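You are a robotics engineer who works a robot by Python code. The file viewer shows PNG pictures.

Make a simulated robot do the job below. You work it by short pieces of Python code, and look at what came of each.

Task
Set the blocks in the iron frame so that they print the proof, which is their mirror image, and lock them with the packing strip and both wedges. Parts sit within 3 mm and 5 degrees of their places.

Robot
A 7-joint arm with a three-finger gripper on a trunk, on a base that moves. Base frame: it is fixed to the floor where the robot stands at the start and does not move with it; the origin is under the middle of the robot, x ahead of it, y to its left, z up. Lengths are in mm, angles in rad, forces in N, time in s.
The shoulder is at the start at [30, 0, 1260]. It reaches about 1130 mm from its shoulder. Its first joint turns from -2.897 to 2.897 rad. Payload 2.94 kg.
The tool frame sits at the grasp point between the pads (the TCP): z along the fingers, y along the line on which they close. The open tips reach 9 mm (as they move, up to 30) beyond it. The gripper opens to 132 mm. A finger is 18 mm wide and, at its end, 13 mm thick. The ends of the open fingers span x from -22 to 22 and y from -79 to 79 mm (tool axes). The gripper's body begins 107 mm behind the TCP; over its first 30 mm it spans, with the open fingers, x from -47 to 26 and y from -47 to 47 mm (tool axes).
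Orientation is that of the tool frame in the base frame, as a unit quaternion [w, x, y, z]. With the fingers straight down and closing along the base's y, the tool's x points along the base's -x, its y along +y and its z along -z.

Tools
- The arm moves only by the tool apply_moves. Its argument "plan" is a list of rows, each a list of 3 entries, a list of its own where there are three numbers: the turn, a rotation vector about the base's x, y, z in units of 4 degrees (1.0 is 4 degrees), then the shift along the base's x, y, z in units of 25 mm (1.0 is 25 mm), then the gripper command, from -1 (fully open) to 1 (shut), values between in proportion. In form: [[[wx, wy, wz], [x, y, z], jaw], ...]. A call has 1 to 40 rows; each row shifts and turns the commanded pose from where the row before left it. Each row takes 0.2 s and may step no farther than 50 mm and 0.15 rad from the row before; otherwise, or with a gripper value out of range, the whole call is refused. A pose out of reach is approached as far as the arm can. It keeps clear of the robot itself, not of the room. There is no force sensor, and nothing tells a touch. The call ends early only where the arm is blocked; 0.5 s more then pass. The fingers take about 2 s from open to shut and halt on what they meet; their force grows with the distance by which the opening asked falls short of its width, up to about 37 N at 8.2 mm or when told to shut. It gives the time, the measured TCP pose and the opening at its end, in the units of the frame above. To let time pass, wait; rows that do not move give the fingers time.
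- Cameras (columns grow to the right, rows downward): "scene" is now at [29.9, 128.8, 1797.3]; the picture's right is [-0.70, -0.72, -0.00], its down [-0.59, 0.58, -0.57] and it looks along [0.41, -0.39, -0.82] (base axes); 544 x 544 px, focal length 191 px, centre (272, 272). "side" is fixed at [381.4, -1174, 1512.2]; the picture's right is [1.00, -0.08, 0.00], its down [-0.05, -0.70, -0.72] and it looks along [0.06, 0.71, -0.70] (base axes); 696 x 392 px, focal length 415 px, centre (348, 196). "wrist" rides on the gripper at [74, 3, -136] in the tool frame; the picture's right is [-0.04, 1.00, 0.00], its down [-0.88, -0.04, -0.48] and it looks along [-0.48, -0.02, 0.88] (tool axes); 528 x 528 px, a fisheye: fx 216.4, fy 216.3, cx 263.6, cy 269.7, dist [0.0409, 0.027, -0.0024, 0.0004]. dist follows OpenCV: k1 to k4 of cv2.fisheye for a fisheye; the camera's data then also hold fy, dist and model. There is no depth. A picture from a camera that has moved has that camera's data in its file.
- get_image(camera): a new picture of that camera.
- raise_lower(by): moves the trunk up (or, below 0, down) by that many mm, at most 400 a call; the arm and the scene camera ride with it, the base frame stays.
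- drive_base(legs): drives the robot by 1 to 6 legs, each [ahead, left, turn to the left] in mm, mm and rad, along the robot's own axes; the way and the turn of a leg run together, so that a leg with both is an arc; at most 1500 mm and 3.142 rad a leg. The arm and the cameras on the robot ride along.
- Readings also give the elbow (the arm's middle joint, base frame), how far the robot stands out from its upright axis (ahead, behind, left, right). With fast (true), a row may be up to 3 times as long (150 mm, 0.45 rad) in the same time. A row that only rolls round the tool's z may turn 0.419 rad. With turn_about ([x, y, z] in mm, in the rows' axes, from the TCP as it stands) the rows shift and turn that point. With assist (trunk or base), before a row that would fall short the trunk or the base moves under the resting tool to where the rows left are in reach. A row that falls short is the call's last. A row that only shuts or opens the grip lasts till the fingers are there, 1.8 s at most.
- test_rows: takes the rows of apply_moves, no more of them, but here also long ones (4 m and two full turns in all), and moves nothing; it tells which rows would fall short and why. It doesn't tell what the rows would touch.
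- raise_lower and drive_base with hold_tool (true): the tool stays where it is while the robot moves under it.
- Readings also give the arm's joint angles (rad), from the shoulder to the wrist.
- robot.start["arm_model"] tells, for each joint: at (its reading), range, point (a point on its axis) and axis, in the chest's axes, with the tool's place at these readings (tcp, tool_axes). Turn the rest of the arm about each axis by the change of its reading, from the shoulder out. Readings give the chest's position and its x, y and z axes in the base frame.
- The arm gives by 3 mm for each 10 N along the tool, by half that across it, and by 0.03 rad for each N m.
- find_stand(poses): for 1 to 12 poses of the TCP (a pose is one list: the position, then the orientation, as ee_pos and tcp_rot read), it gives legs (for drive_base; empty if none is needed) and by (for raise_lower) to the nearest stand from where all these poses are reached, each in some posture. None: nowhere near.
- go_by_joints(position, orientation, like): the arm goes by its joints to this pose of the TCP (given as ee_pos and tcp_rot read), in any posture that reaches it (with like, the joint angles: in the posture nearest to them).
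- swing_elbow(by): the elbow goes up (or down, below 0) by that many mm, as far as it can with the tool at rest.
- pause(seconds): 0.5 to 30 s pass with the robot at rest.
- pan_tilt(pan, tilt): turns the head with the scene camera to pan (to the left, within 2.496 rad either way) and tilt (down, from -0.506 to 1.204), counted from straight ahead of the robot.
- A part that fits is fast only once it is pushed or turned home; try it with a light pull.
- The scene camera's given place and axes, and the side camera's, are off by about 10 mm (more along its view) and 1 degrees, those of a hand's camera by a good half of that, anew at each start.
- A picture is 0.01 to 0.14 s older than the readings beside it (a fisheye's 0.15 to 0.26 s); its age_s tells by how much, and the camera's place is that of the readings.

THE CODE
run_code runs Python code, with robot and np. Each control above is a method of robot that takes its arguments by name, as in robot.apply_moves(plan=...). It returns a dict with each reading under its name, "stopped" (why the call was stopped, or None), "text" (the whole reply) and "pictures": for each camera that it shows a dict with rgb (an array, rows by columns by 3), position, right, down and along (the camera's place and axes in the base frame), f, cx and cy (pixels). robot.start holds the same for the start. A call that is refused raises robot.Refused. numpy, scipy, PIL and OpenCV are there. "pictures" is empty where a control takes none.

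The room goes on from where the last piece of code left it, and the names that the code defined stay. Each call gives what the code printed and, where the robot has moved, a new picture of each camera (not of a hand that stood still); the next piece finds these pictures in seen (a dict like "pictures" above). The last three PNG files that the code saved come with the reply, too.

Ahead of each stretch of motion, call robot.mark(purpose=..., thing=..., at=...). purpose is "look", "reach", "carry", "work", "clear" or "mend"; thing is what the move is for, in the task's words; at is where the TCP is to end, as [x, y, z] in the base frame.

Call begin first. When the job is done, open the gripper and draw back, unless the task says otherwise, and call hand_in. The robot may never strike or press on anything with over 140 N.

Request:
begin()

```text
The code runs in /workdir/runs/start0.
time: 0.0
ee_pos: [137.8, -497.6, 1053.1]
tcp_rot: [-0.001, 0.0, 1.0, 0.001]
opening: 132.2
joint angles: [1.36, 0.204, 0.489, 1.789, 0.0, 0.658, -1.36]
elbow: [76.2, -216.8, 1627.0]
trunk travel left (down, up): [-324.0, 216.0]
robot x, y, heading: [3.7, -2.2, 0.003]
stands out: [270.0, 270.0, 270.0, 587.0]
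chest position: [1.2, -3.8, 1257.2]
chest axes: [[1.0, 0.0, -0.0013], [0.0, 1.0, 0.0028], [0.0013, -0.0028, 1.0]]
head pan, tilt: [-0.773, 0.965]
at 0 s; pictures: scene, wrist, side
```

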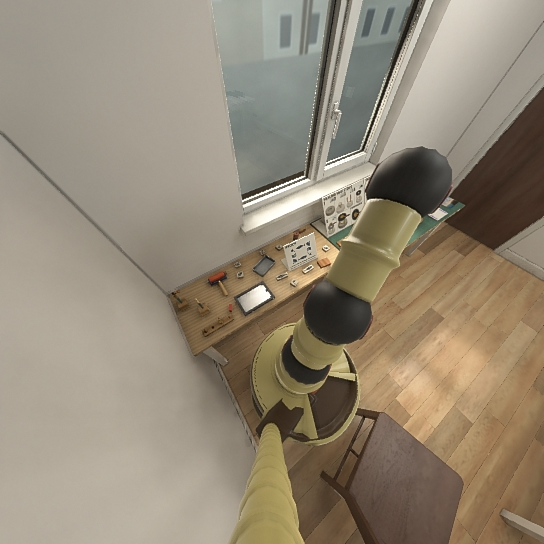

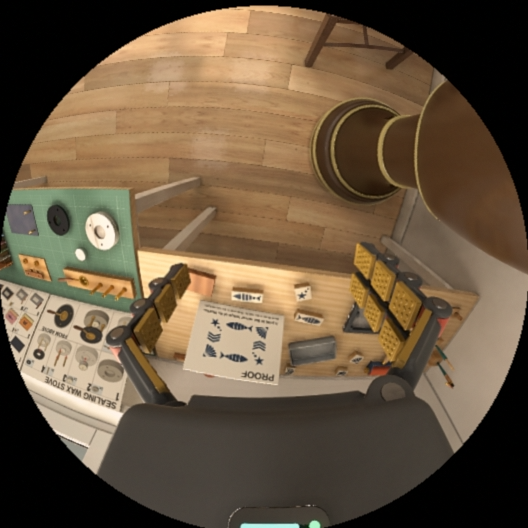

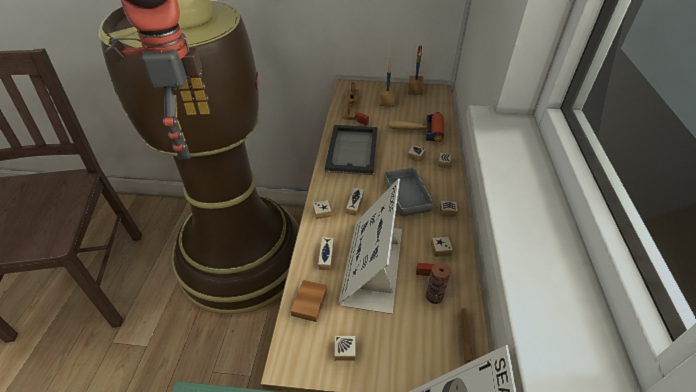

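```python
from PIL import Image
import cv2, json
s=robot.start
print(s.keys())
for k,v in s.items():
    if k not in('pictures','text'): print(k,v)
for c,p in s['pictures'].items():
    print(c,{k:v for k,v in p.items() if k!='rgb'})
def crop(p,box,sc,name):
    im=Image.fromarray(p['rgb']).crop(box)
    im=im.resize((int(im.width*sc),int(im.height*sc)),Image.BICUBIC); im.save(name)
P0=s['pictures']
crop(P0['side'],(250,60,500,392),4,'a.png')
crop(P0['wrist'],(130,230,480,400),4,'b.png')
crop(P0['scene'],(160,200,360,360),6,'c.png')
```

```text
dict_keys(['stopped', 'text', 'time', 'ee_pos', 'tcp_rot', 'opening', 'joint angles', 'elbow', 'trunk travel left (down, up)', 'robot x, y, heading', 'stands out', 'chest position', 'chest axes', 'head pan, tilt', 'pictures', 'arm_model'])
stopped None
time 0.0
ee_pos [137.8, -497.6, 1053.1]
tcp_rot [-0.001, 0.0, 1.0, 0.001]
opening 132.2
joint angles [1.36, 0.204, 0.489, 1.789, 0.0, 0.658, -1.36]
elbow [76.2, -216.8, 1627.0]
trunk travel left (down, up) [-324.0, 216.0]
robot x, y, heading [3.7, -2.2, 0.003]
stands out [270.0, 270.0, 270.0, 587.0]
chest position [1.2, -3.8, 1257.2]
chest axes [[1.0, 0.0, -0.0013], [0.0, 1.0, 0.0028], [0.0013, -0.0028, 1.0]]
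head pan, tilt [-0.773, 0.965]
arm_model {'at': [1.35961, 0.20385, 0.48904, 1.78844, -0.00017, 0.65851, -1.35944], 'range': [[-2.86234, 2.86234], [-1.46608, 2.05949], [-0.45379, 1.65806], [0.03491, 2.56563], [-2.86234, 2.86234], [-2.00713, 2.00713], [-3.00197, 3.00197]], 'point': [[28.6, 3.1, -176.9], [28.3, 3.6, 1.1], [37.5, -40.1, 220.2], [74.0, -210.6, 366.2], [98.0, -322.1, 287.8], [134.4, -491.1, 66.6], [134.5, -491.4, -3.4]], 'axis': [[0.0013, -0.0028, -1.0], [0.9778, 0.2096, 0.0007], [0.9778, 0.2096, 0.0007], [0.9778, 0.2096, 0.0007], [0.1296, -0.602, -0.7879], [0.9778, 0.2098, 0.0006], [0.0016, -0.0047, -1.0]], 'slides': [False, False, False, False, False, False, False], 'tcp': [134.8, -492.4, -201.4], 'tool_axes': [[-1.0, 0.0, -0.0016], [0.0, 1.0, -0.0047], [0.0016, -0.0047, -1.0]]}
scene {'position': array([  29.9,  128.8, 1797.3]), 'right': array([-0.6979, -0.7162, -0.0011]), 'down': array([-0.5898,  0.5755, -0.5665]), 'along': array([ 0.4064, -0.3947, -0.8241]), 'f': 190.8, 'cx': 272.0, 'cy': 272.0, 'age_s': 0.039}
wrist {'position': array([  66.3, -494.9, 1190.3]), 'right': array([4.380e-02, 9.991e-01, 4.000e-04]), 'down': array([ 0.8796, -0.0387,  0.4742]), 'along': array([ 0.4737, -0.0205, -0.8804]), 'f': 216.4, 'cx': 263.6, 'cy': 269.7, 'fy': 216.3, 'dist': array([ 0.0409,  0.027 , -0.0024,  0.0004]), 'model': 'fisheye', 'age_s': 0.224}
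side {'position': array([  381.4, -1174. ,  1512.2]), 'right': array([ 0.997 , -0.0776,  0.    ]), 'down': array([-0.0541, -0.6951, -0.7169]), 'along': array([ 0.0557,  0.7147, -0.6972]), 'f': 414.9, 'cx': 348.0, 'cy': 196.0, 'age_s': 0.097}
at 0 s; pictures: a.png, b.png, c.png
```

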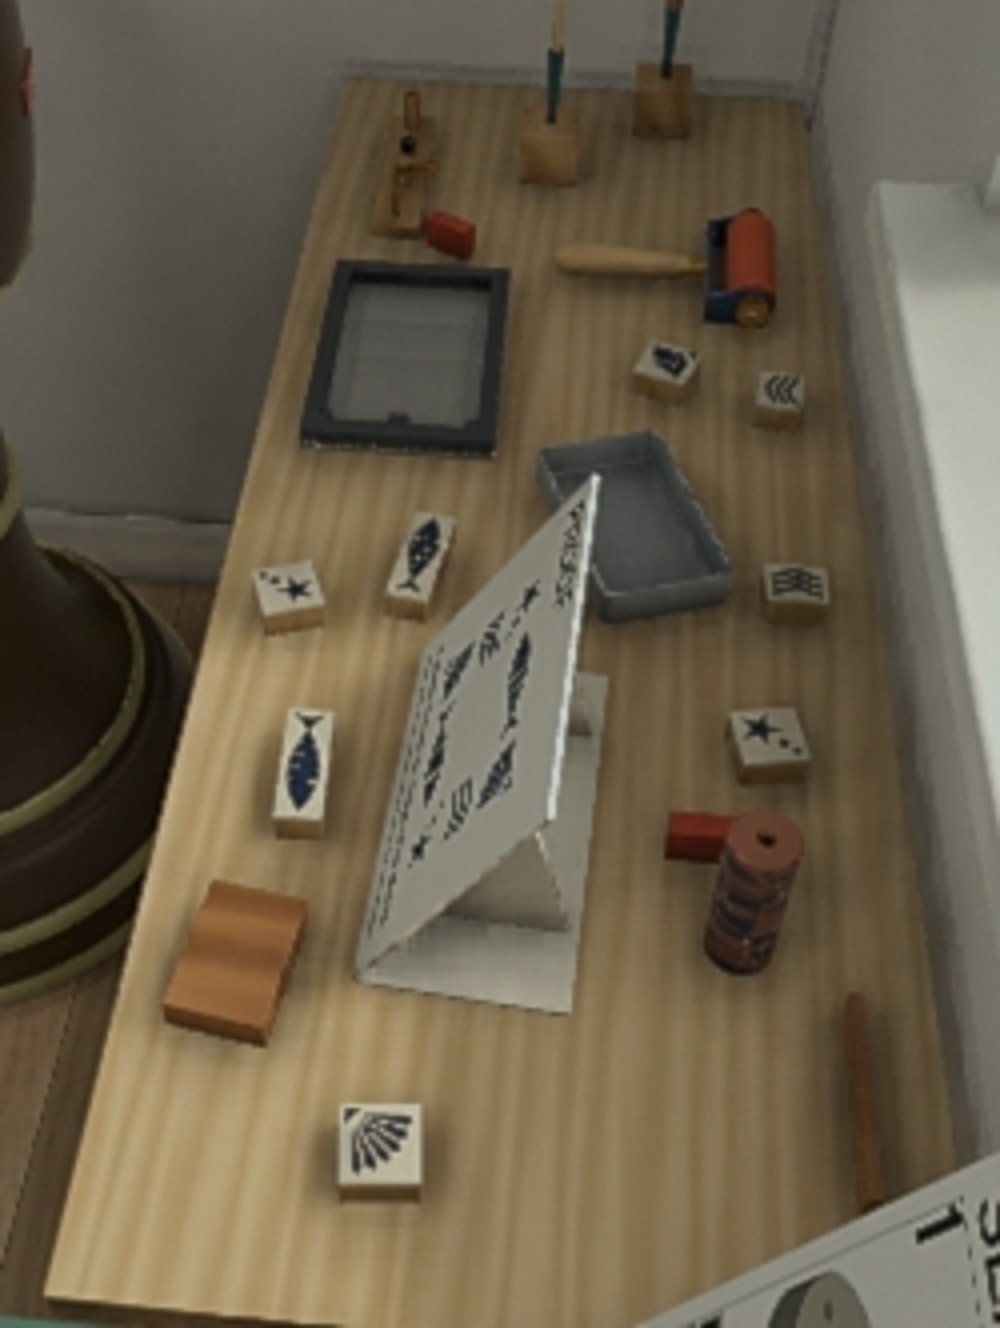

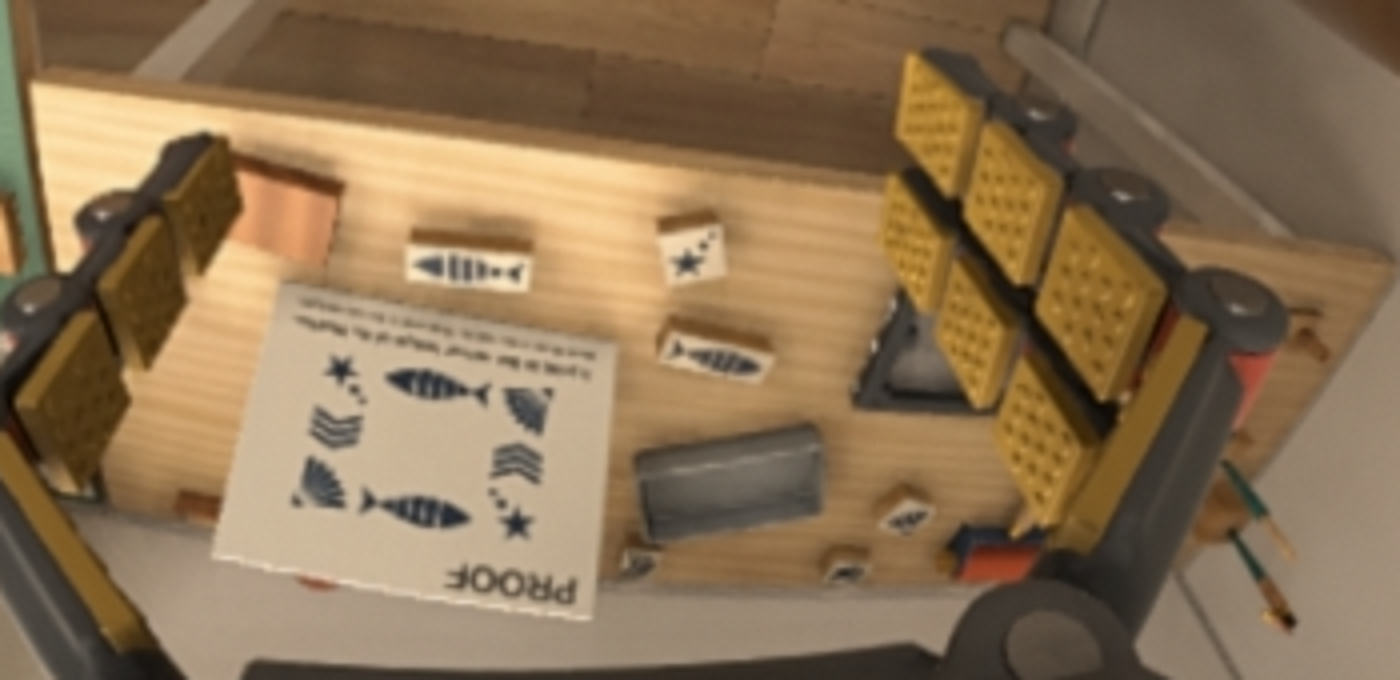

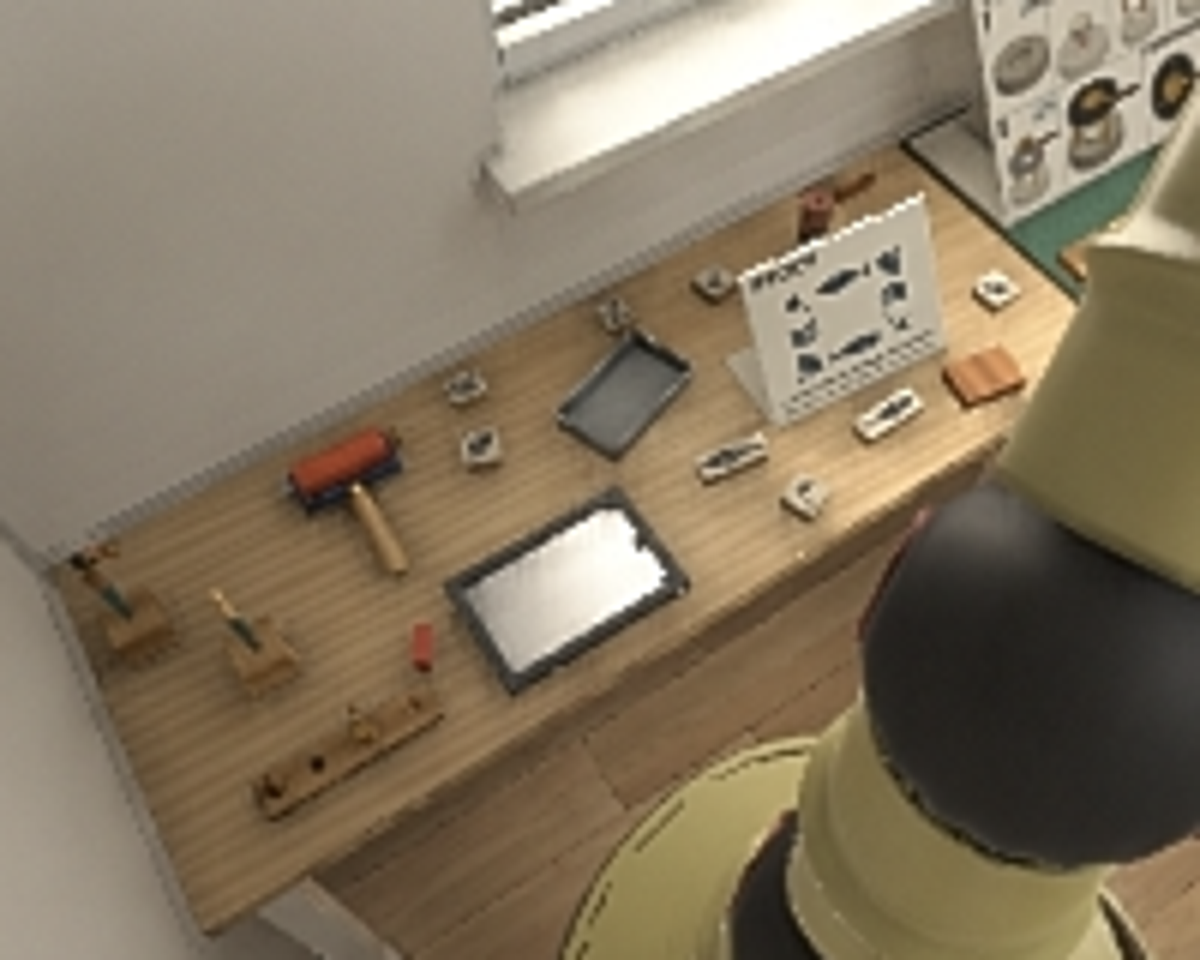

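```python
from scipy.spatial.transform import Rotation as R
from scipy.optimize import least_squares
def Rc(p):
    M=np.array([p['right'],p['down'],p['along']],float)
    U,S,Vt=np.linalg.svd(M); return U@Vt
def proj(p,X):
    X=np.asarray(X,float); c=(X-p['position'])@Rc(p).T
    if p.get('model')=='fisheye':
        r=np.hypot(c[...,0],c[...,1])+1e-12; th=np.arctan2(r,c[...,2]); k=p['dist']
        td=th*(1+k[0]*th**2+k[1]*th**4+k[2]*th**6+k[3]*th**8)
        return np.stack([p['cx']+p['f']*td*c[...,0]/r,p['cy']+p['fy']*td*c[...,1]/r],-1)
    return np.stack([p['cx']+p['f']*c[...,0]/c[...,2],p['cy']+p['f']*c[...,1]/c[...,2]],-1)
def ray(p,uv):
    uv=np.asarray(uv,float)
    x=(uv[...,0]-p['cx'])/p['f']; y=(uv[...,1]-p['cy'])/p.get('fy',p['f'])
    if p.get('model')=='fisheye':
        td=np.hypot(x,y)+1e-12; th=td.copy(); k=p['dist']
        for i in range(30):
            th=td/(1+k[0]*th**2+k[1]*th**4+k[2]*th**6+k[3]*th**8)*0.5+th*0.5
        c=np.stack([np.sin(th)*x/td,np.sin(th)*y/td,np.cos(th)],-1)
    else:
        c=np.stack([x,y,np.ones_like(x)],-1); c=c/np.linalg.norm(c,axis=-1,keepdims=True)
    return c@Rc(p)
def onz(p,uv,z):
    d=ray(p,uv); t=(z-p['position'][2])/d[...,2]
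    return p['position']+d*t[...,None]
def tri(obs):
    A=np.zeros((3,3));b=np.zeros(3)
    for p,uv in obs:
        d=ray(p,uv); M=np.eye(3)-np.outer(d,d); A+=M; b+=M@p['position']
    X=np.linalg.solve(A,b)
    return X,[np.round(proj(p,X)-uv,1) for p,uv in obs]
def plane_view(p,o,eu,ev,w,h,sc,interp=cv2.INTER_CUBIC):
    u,v=np.meshgrid((np.arange(int(w*sc))+.5)/sc,(np.arange(int(h*sc))+.5)/sc)
    X=np.asarray(o,float)+u[...,None]*np.asarray(eu,float)+v[...,None]*np.asarray(ev,float)
    uv=proj(p,X).astype(np.float32)
    return cv2.remap(p['rgb'],uv[...,0],uv[...,1],interp)
def top(p,z,x0,x1,y0,y1,sc,grid=50,name=None):
    # picture up = +x, picture right = -y
    im=plane_view(p,[x1,y1,z],[0,-1,0],[-1,0,0],y1-y0,x1-x0,sc).copy()
    if grid:
        ov=im.copy()
        for x in np.arange(np.ceil(x0/grid)*grid,x1,grid):
            r=int((x1-x)*sc); cv2.line(ov,(0,r),(im.shape[1],r),(0,255,255),1)
        for y in np.arange(np.ceil(y0/grid)*grid,y1,grid):
            c=int((y1-y)*sc); cv2.line(ov,(c,0),(c,im.shape[0]),(0,255,255),1)
        im=cv2.addWeighted(ov,.3,im,.7,0)
        for x in np.arange(np.ceil(x0/grid)*grid,x1,grid):
            r=int((x1-x)*sc); cv2.putText(im,'%d'%x,(2,r-2),0,.45,(255,0,0),1)
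        for y in np.arange(np.ceil(y0/grid)*grid,y1,grid):
            c=int((y1-y)*sc); cv2.putText(im,'%d'%y,(c+2,12),0,.45,(255,0,0),1)
    if name: Image.fromarray(im).save(name)
    return im
sd=lambda u,v:(P0['side'],np.array([250+(u+.5)/4-.5,60+(v+.5)/4-.5]))
wr=lambda u,v:(P0['wrist'],np.array([130+(u+.5)/4-.5,230+(v+.5)/4-.5]))
sn=lambda u,v:(P0['scene'],np.array([160+(u+.5)/6-.5,200+(v+.5)/6-.5]))
pts={'table near right':[sd(48,1296),wr(32,80)],
'table near left':[sd(345,80),wr(1392,262),sn(205,930)],
'table far left':[sd(808,100),sn(52,568)],
'proof top left':[sd(597,476),wr(594,618),sn(738,275)],
'proof top right':[sd(551,822),wr(214,555),sn(922,195)],
'proof bot right':[sd(358,978),wr(282,283),sn(948,350)],
'proof bot left':[wr(616,345),sn(778,424)],
'fish1':[sd(303,765),wr(468,268),sn(888,412)],
'fish2':[sd(422,552),wr(718,358),sn(732,455)],
'star1':[sd(287,586),wr(692,253),sn(805,492)],
'shell2':[sd(668,360),wr(908,518),sn(480,443)],
'shell1':[sd(381,1143),sn(997,286)],
'wave2':[sd(781,389),wr(849,573),sn(465,383)],
'frame fr':[sd(494,440),wr(853,405),sn(617,487)],
}
for k,o in pts.items():
    X,e=tri(o); print(k,X.round(1),e)
```

```text
table near right [ 246.7 -842.7  705.5] [array([ 2.5, -1.4]), array([-1.1, -1.5])]
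table near left [456.1 275.  728.9] [array([ 2.2, -1.3]), array([-0.1,  0.2]), array([1.4, 1.3])]
table far left [884.  202.4 728.4] [array([ 1.3, -1. ]), array([0.7, 0.7])]
proof top left [ 558.3 -485.5  893.3] [array([ 3.8, -2.4]), array([-2.2,  2.3]), array([0.9, 2.3])]
proof top right [ 499.8 -718.5  890.1] [array([ 5.4, -2.5]), array([-3. ,  2.4]), array([0.7, 2.3])]
proof bot right [ 406.7 -693.1  727. ] [array([ 3.2, -2.5]), array([-3.3,  1.2]), array([0.3, 1.6])]
proof bot left [ 469.1 -462.2  738.8] [array([-1.9,  4. ]), array([0.3, 1.8])]
fish1 [ 385.8 -560.1  746.5] [array([ 4.2, -2.9]), array([-3.3,  2. ]), array([1. , 2.1])]
fish2 [ 468.2 -393.1  749.9] [array([ 2.7, -2. ]), array([-2. ,  1.9]), array([1. , 1.9])]
star1 [ 379.8 -416.3  749. ] [array([ 3.3, -2.2]), array([-2.2,  2.1]), array([1.3, 1.9])]
shell2 [ 670.  -205.6  752.2] [array([ 2.6, -1.9]), array([-1.1,  1.6]), array([1. , 1.9])]
shell1 [ 415.1 -802.6  756.6] [array([ 5.6, -2.2]), array([1.4, 0.8])]
wave2 [ 746.4 -244.4  751.2] [array([ 2.7, -2. ]), array([-1.1,  1.6]), array([0.9, 2. ])]
frame fr [ 529.9 -279.7  744.2] [array([ 2.4, -1.3]), array([-0.8,  1.5]), array([1. , 1.6])]
at 0 s; pictures: none, as the robot has not moved
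```

```python
top(P0['side'],748,250,900,-900,300,1.3,name='a.png')
top(P0['scene'],748,250,900,-900,300,1.3,name='b.png')
# proof
p=P0['wrist']
TL=onz(p,wr(594,618)[1],891);TR=onz(p,wr(214,555)[1],891);BR=onz(p,wr(282,283)[1],730);BL=onz(p,wr(616,345)[1],730)
print(TL,TR,BR,BL)
eu=(TR-TL)/np.linalg.norm(TR-TL); ev=(BL-TL); L=np.linalg.norm(ev); ev/=L
im=plane_view(p,TL-10*eu-10*ev,eu,ev,270,L+20,4)
Image.fromarray(im).save('c.png')
```

```text
[ 551.25246004 -479.97839513  891.        ] [ 487.55429494 -706.48103003  891.        ] [ 400.6462117 -681.3138563  730.       ] [ 462.12250032 -456.37748438  730.        ]
at 0 s; pictures: a.png, b.png, c.png
```

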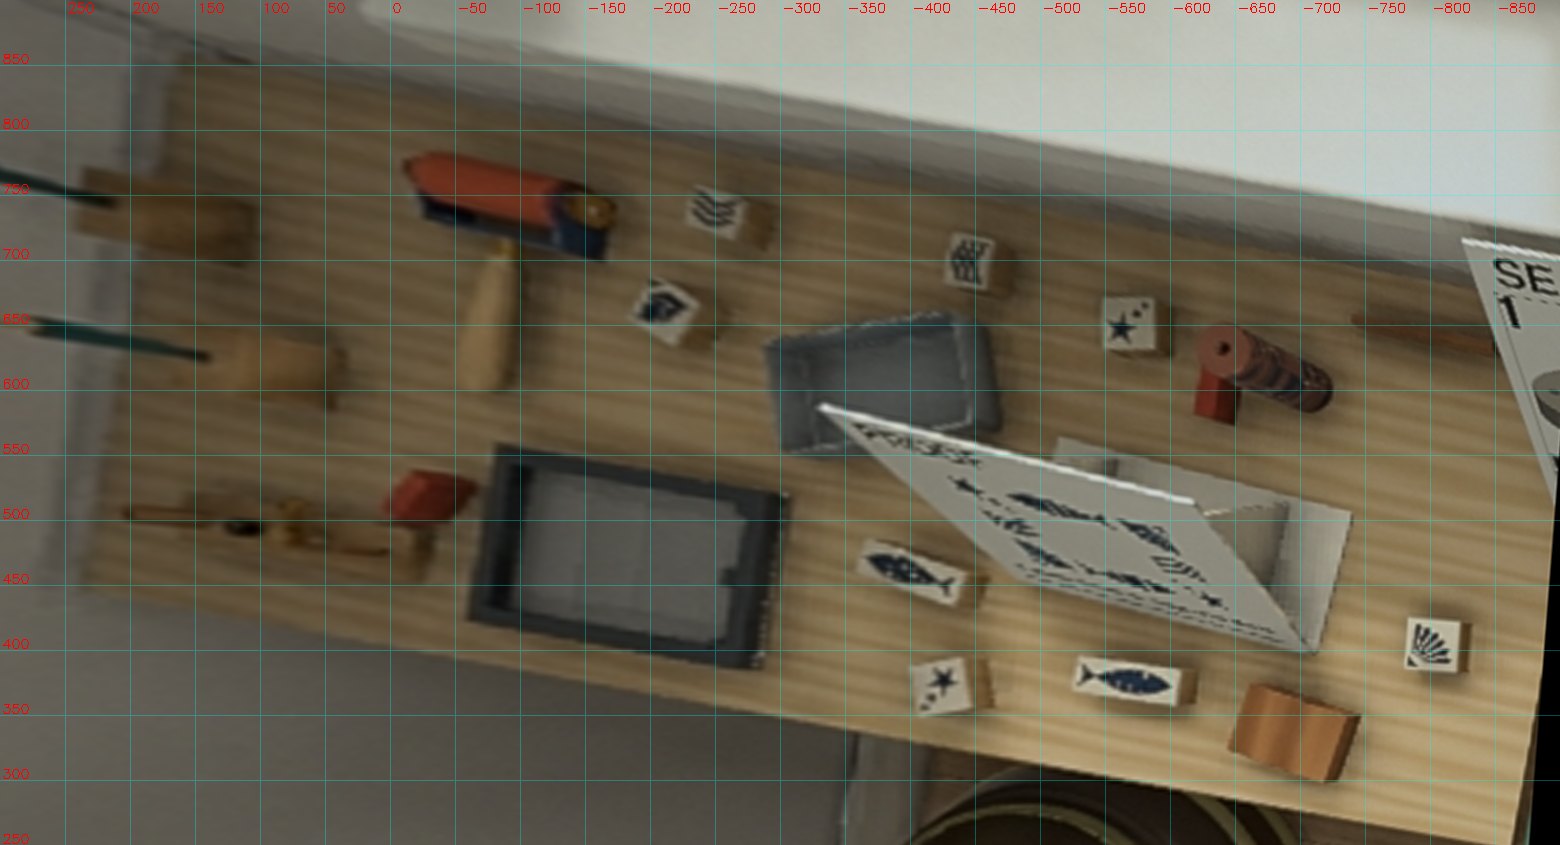

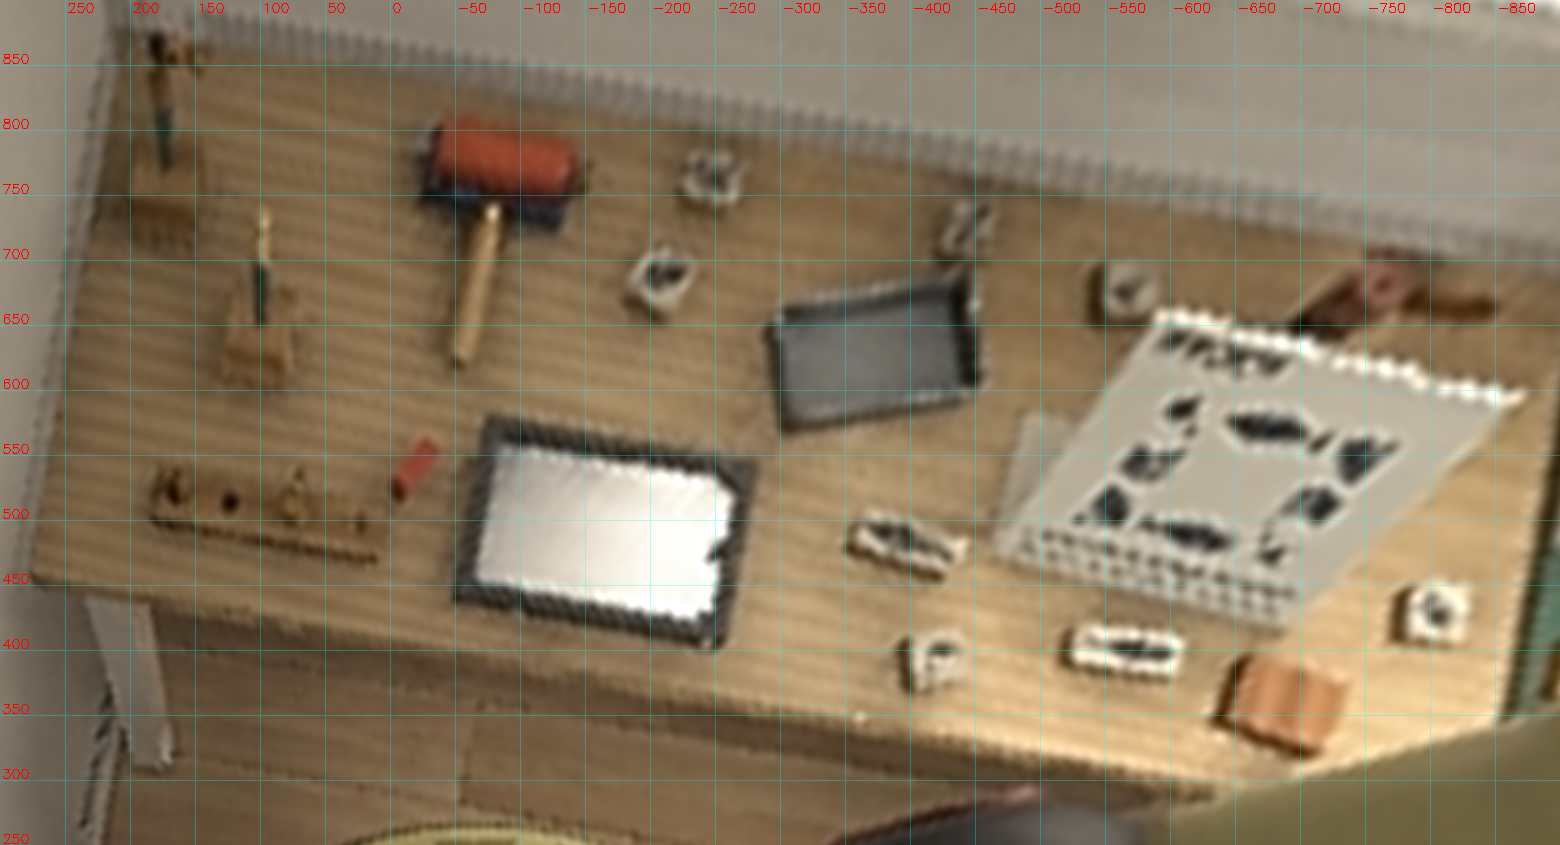

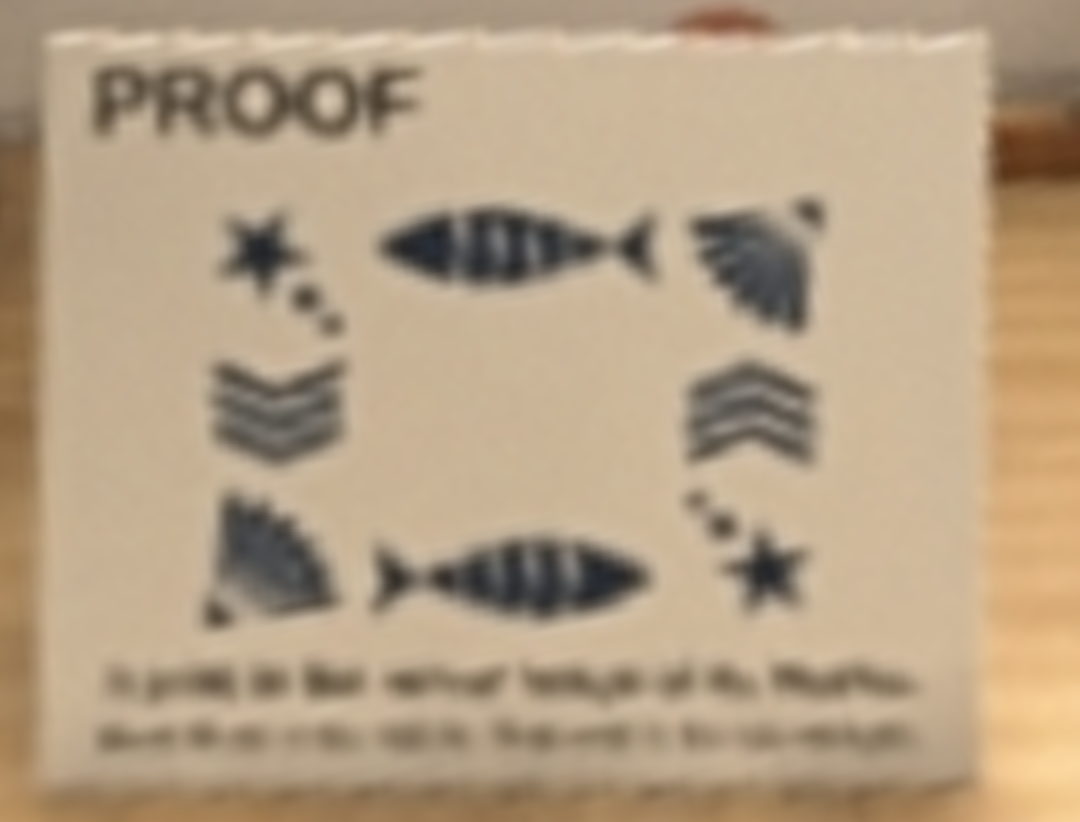

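```python
p=P0['scene']
for uv,z in [((380,412),450),((465,480),450),((345,495),450),((357,409),0),((322,473),0),((357,409),850),((322,473),850)]:
    print(uv,z,onz(p,np.array(uv,float),z).round())
p=P0['side']
for uv,z in [((137,238),0),((120,325),0),((100,175),450),((72,262),450),((42,52),900)]:
    print('side',uv,z,onz(p,np.array(uv,float),z).round())
def qdown(yaw):
    r=R.from_euler('z',yaw,degrees=True)*R.from_matrix(np.diag([-1,1,-1.]))
    q=r.as_quat(); return [float(q[3]),float(q[0]),float(q[1]),float(q[2])]
poses=[[*X,*qdown(-10)] for X in [(480,-165,770),(745,-245,770),(650,-790,770),(415,-803,770),(380,-416,770),(530,-20,770),(600,-640,770)]]
r=robot.find_stand(poses=poses); print(r['text'])
crop(P0['side'],(90,0,270,180),5,'a.png')
im=top(P0['side'],0,-900,400,-1000,600,.6,grid=100,name='b.png')
im=top(P0['scene'],0,-1200,600,-1400,600,.5,grid=100,name='c.png')
```

```text
(380, 412) 450 [-428. -282.  450.]
(465, 480) 450 [-850. -330.  450.]
(345, 495) 450 [-469.  132.  450.]
(357, 409) 0 [-449. -310.    0.]
(322, 473) 0 [-473.  159.    0.]
(357, 409) 850 [-222. -102.  850.]
(322, 473) 850 [-235.  145.  850.]
side (137, 238) 0 [-516.  169.   -0.]
side (120, 325) 0 [-455. -284.    0.]
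side (100, 175) 450 [-482.  106.  450.]
side (72, 262) 450 [-425. -315.  450.]
side (42, 52) 900 [-521.  209.  900.]
legs: [[75.0, -375.0, 0.0]]
by: -100.0
at 0 s; pictures: scene, wrist, side, a.png, b.png, c.png
```

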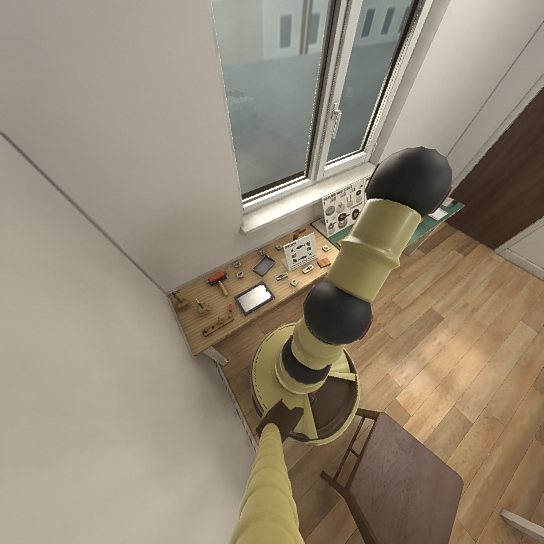

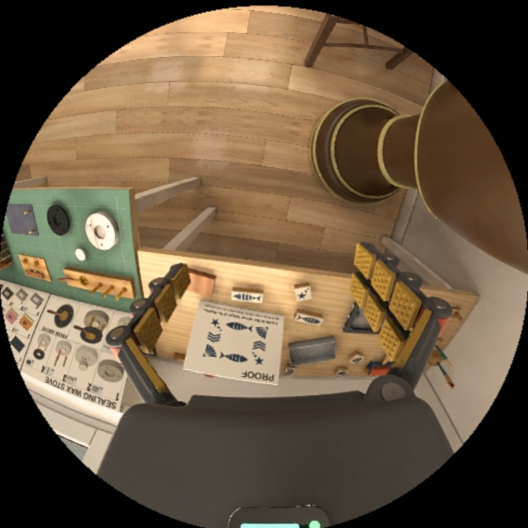

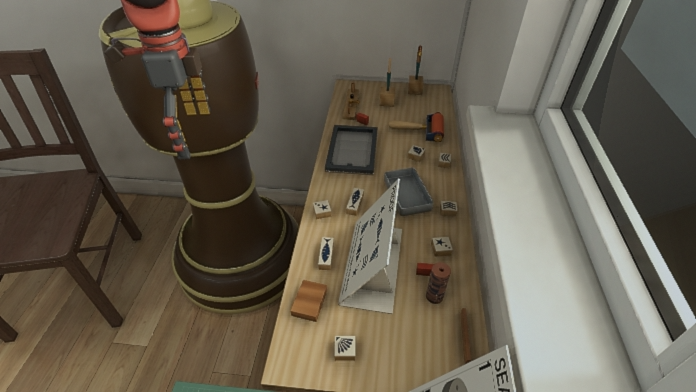

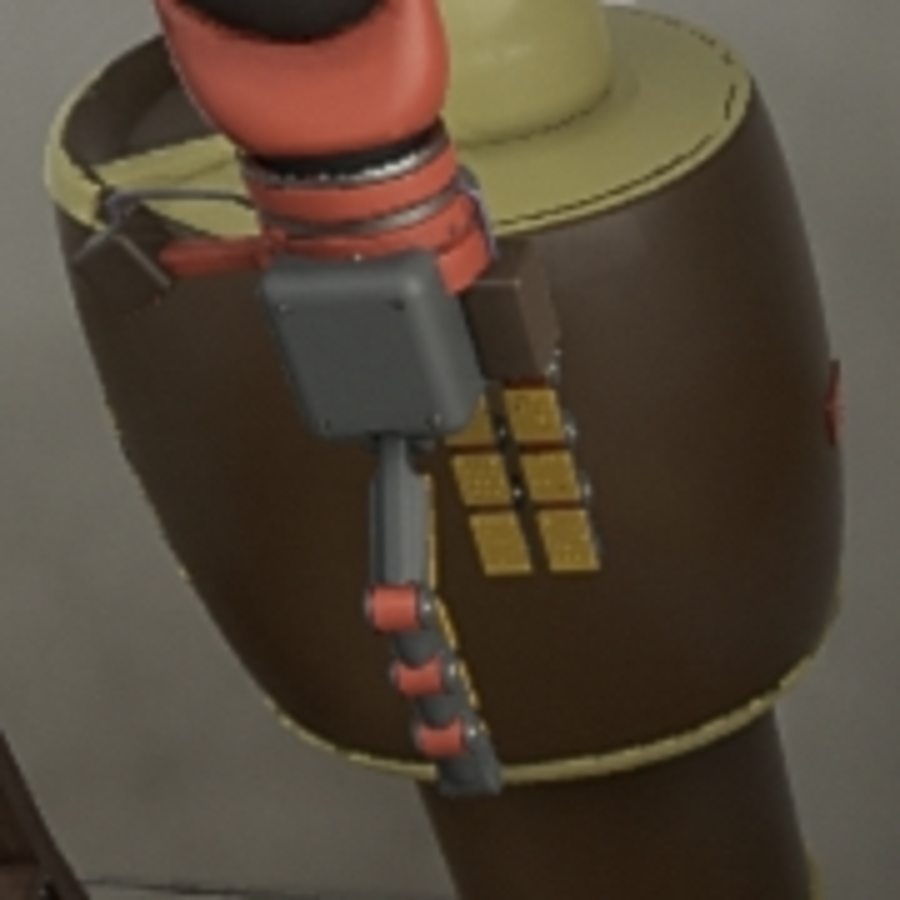

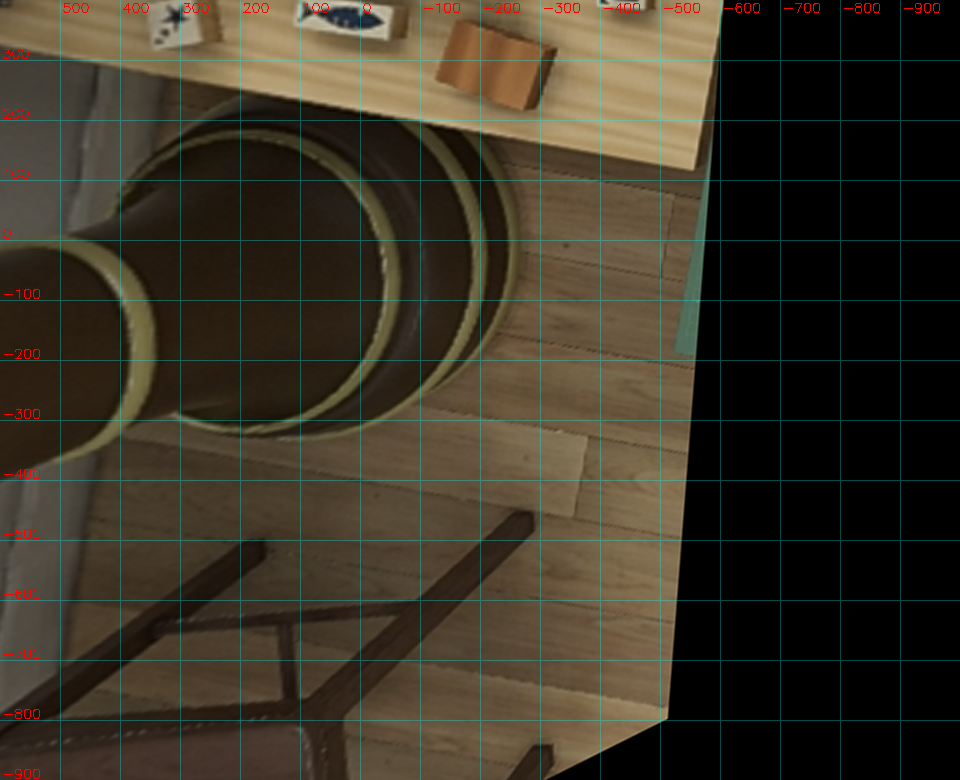

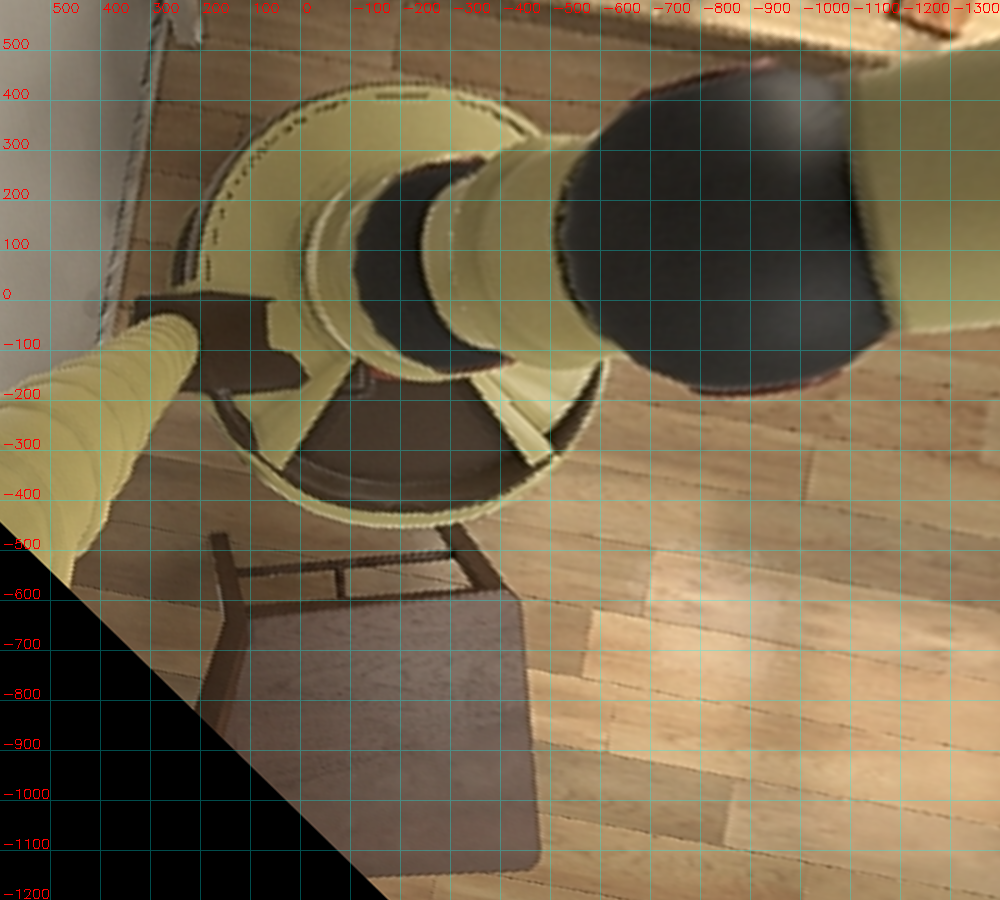

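```python
def q2R(q): return R.from_quat([q[1],q[2],q[3],q[0]])
def R2q(r):
    q=r.as_quat(); return [float(q[3]),float(q[0]),float(q[1]),float(q[2])]
def Rdown(yaw): return R.from_euler('z',yaw,degrees=True)*R.from_matrix(np.diag([-1,1,-1.]))
cur=dict(s)
def longrows(p0,r0,wps,jaw=-1):
    rows=[]
    for p1,r1 in wps:
        rows.append([list(map(float,(r1*r0.inv()).as_rotvec(degrees=True)/4)),list(map(float,(np.array(p1)-p0)/25)),jaw]); p0=np.array(p1,float);r0=r1
    return rows
off=np.array([-10,-400,0])-np.array([3.7,-2.2,0])
for X in [(480,-165,760),(745,-245,760),(700,-440,760),(650,-790,760),(415,-803,760),(380,-416,760),(530,-20,760),(600,-640,760),(340,-690,760)]:
    Y=np.array(X)-off
    rows=longrows(np.array(s['ee_pos']),q2R(s['tcp_rot']),[((450,-300,1000),Rdown(-10)),(Y+[0,0,150],Rdown(-10)),(Y,Rdown(-10))])
    r=robot.test_rows(plan=rows); print(X,r['text'][:600])
```

```text
(480, -165, 760) every row is in reach
(745, -245, 760) every row is in reach
(700, -440, 760) every row is in reach
(650, -790, 760) every row is in reach
(415, -803, 760) every row is in reach
(380, -416, 760) every row is in reach
(530, -20, 760) every row is in reach
(600, -640, 760) every row is in reach
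(340, -690, 760) every row is in reach
at 0 s; pictures: scene, wrist, side
```

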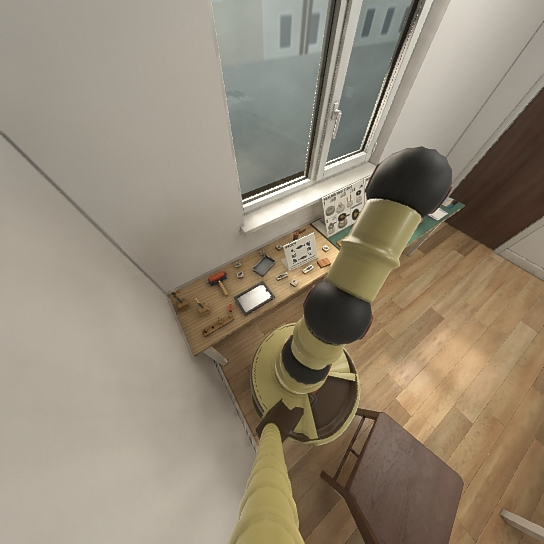

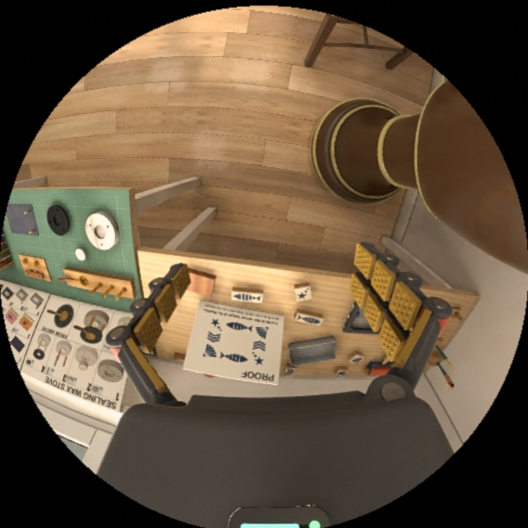

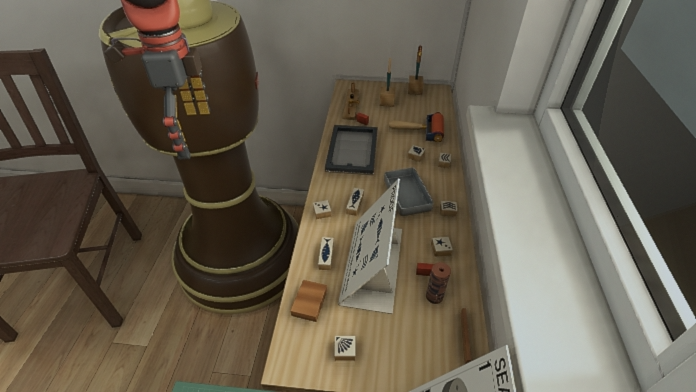

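```python
pts={'sill front left':[sd(872,186),sn(508,196)],
'cyl top':[sd(765,838),sn(818,197)],
'strip far end':[sd(873,1205),sn(873,175)],
'wedge1':[sd(450,222),sn(422,640)],
'tray corner':[sd(543,450),sn(615,455),wr(820,428)],
'tray corner2':[sd(600,595),sn(690,372),wr(637,455)],
}
for k,o in pts.items():
    X,e=tri(o); print(k,X.round(1),e)
crop(P0['side'],(380,60,696,392),3,'a.png')
crop(P0['side'],(320,105,390,185),12,'b.png')
```

```text
sill front left [ 740.7 -340.6  984.4] [array([ 4.2, -3.1]), array([1.2, 1.6])]
cyl top [ 617.3 -693.4  832.3] [array([ 5.9, -2.9]), array([1.4, 1.2])]
strip far end [ 645.4 -846.4  749.9] [array([ 6.5, -3. ]), array([1.3, 1.1])]
wedge1 [527.1 -21.9 760.2] [array([ 3. , -1.6]), array([1.4, 1.2])]
tray corner [ 558.5 -301.8  746.8] [array([ 1.3, -0. ]), array([0.9, 2. ]), array([-0.8,  3.6])]
tray corner2 [ 579.3 -441.7  743.8] [array([ 2.8, -0.3]), array([1.2, 2.4]), array([-0.6,  3.9])]
at 0 s; pictures: a.png, b.png
```

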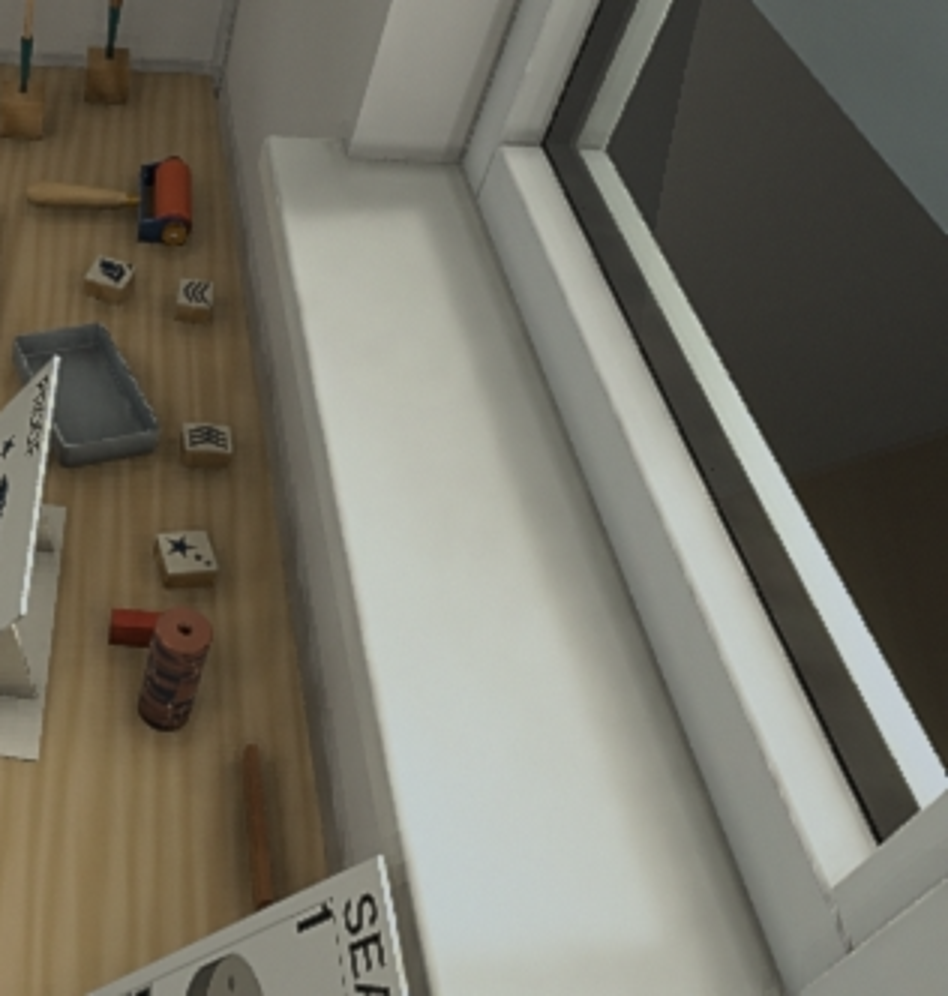

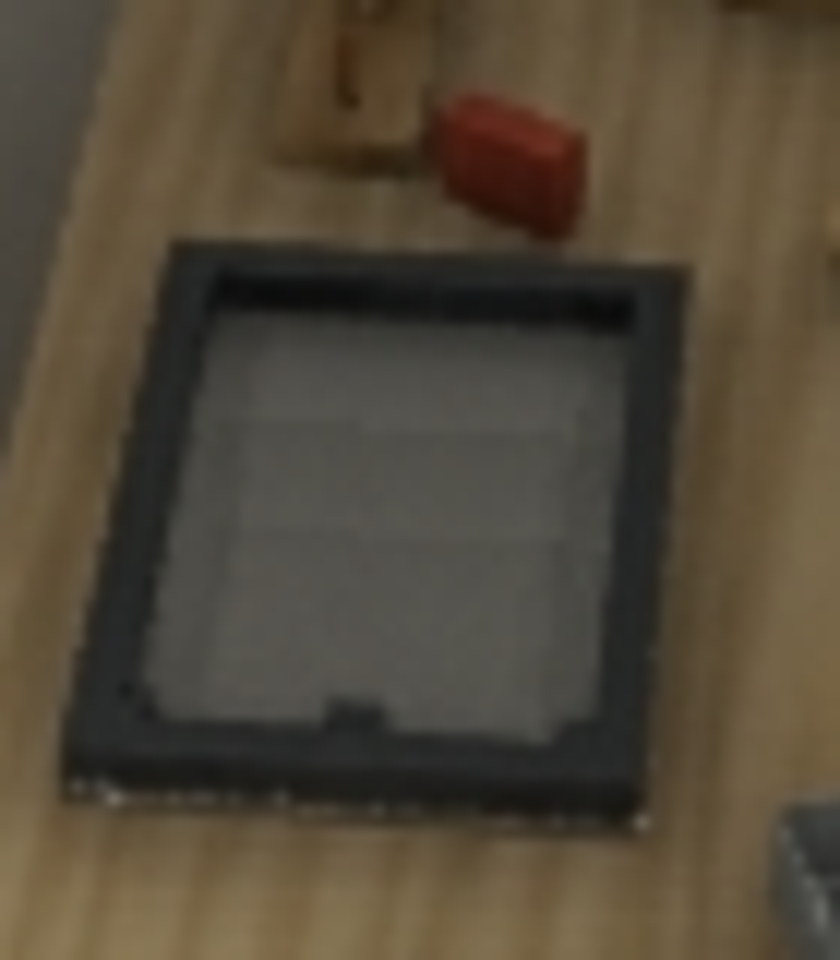

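```python
LOG=[]  # (pose readings, pictures)
def keep(r):
    global cur
    for k in r:
        if k not in('pictures','text'): cur[k]=r[k]
    print(r['stopped'],'t',r.get('time'),r.get('ee_pos'),r.get('tcp_rot'),'open',r.get('opening'),'q',r.get('joint angles'))
    return r
robot.mark(purpose='reach',thing='blocks on the bench',at=[124,-895,1053])
r=keep(robot.drive_base(legs=[[-15,-395,0]]))
print(r['text'])
```

```text
None t 3.1 [124.6, -888.1, 1055.2] [-0.001, 0.0, 1.0, 0.0] open 132.2 q [1.358, 0.201, 0.489, 1.791, -0.002, 0.66, -1.356]
time: 3.1
ee_pos: [124.6, -888.1, 1055.2]
tcp_rot: [-0.001, 0.0, 1.0, 0.0]
opening: 132.2
joint angles: [1.358, 0.201, 0.489, 1.791, -0.002, 0.66, -1.356]
elbow: [64.3, -607.0, 1624.8]
trunk travel left (down, up): [-324.0, 216.0]
robot x, y, heading: [-16.3, -393.0, -0.0]
stands out: [270.0, 270.0, 270.0, 584.0]
chest position: [-12.8, -395.6, 1259.0]
chest axes: [[1.0, 0.0001, -0.0015], [-0.0001, 1.0, 0.0019], [0.0015, -0.0019, 1.0]]
head pan, tilt: [-0.773, 0.965]
at 3 s; pictures: scene, wrist, side
```

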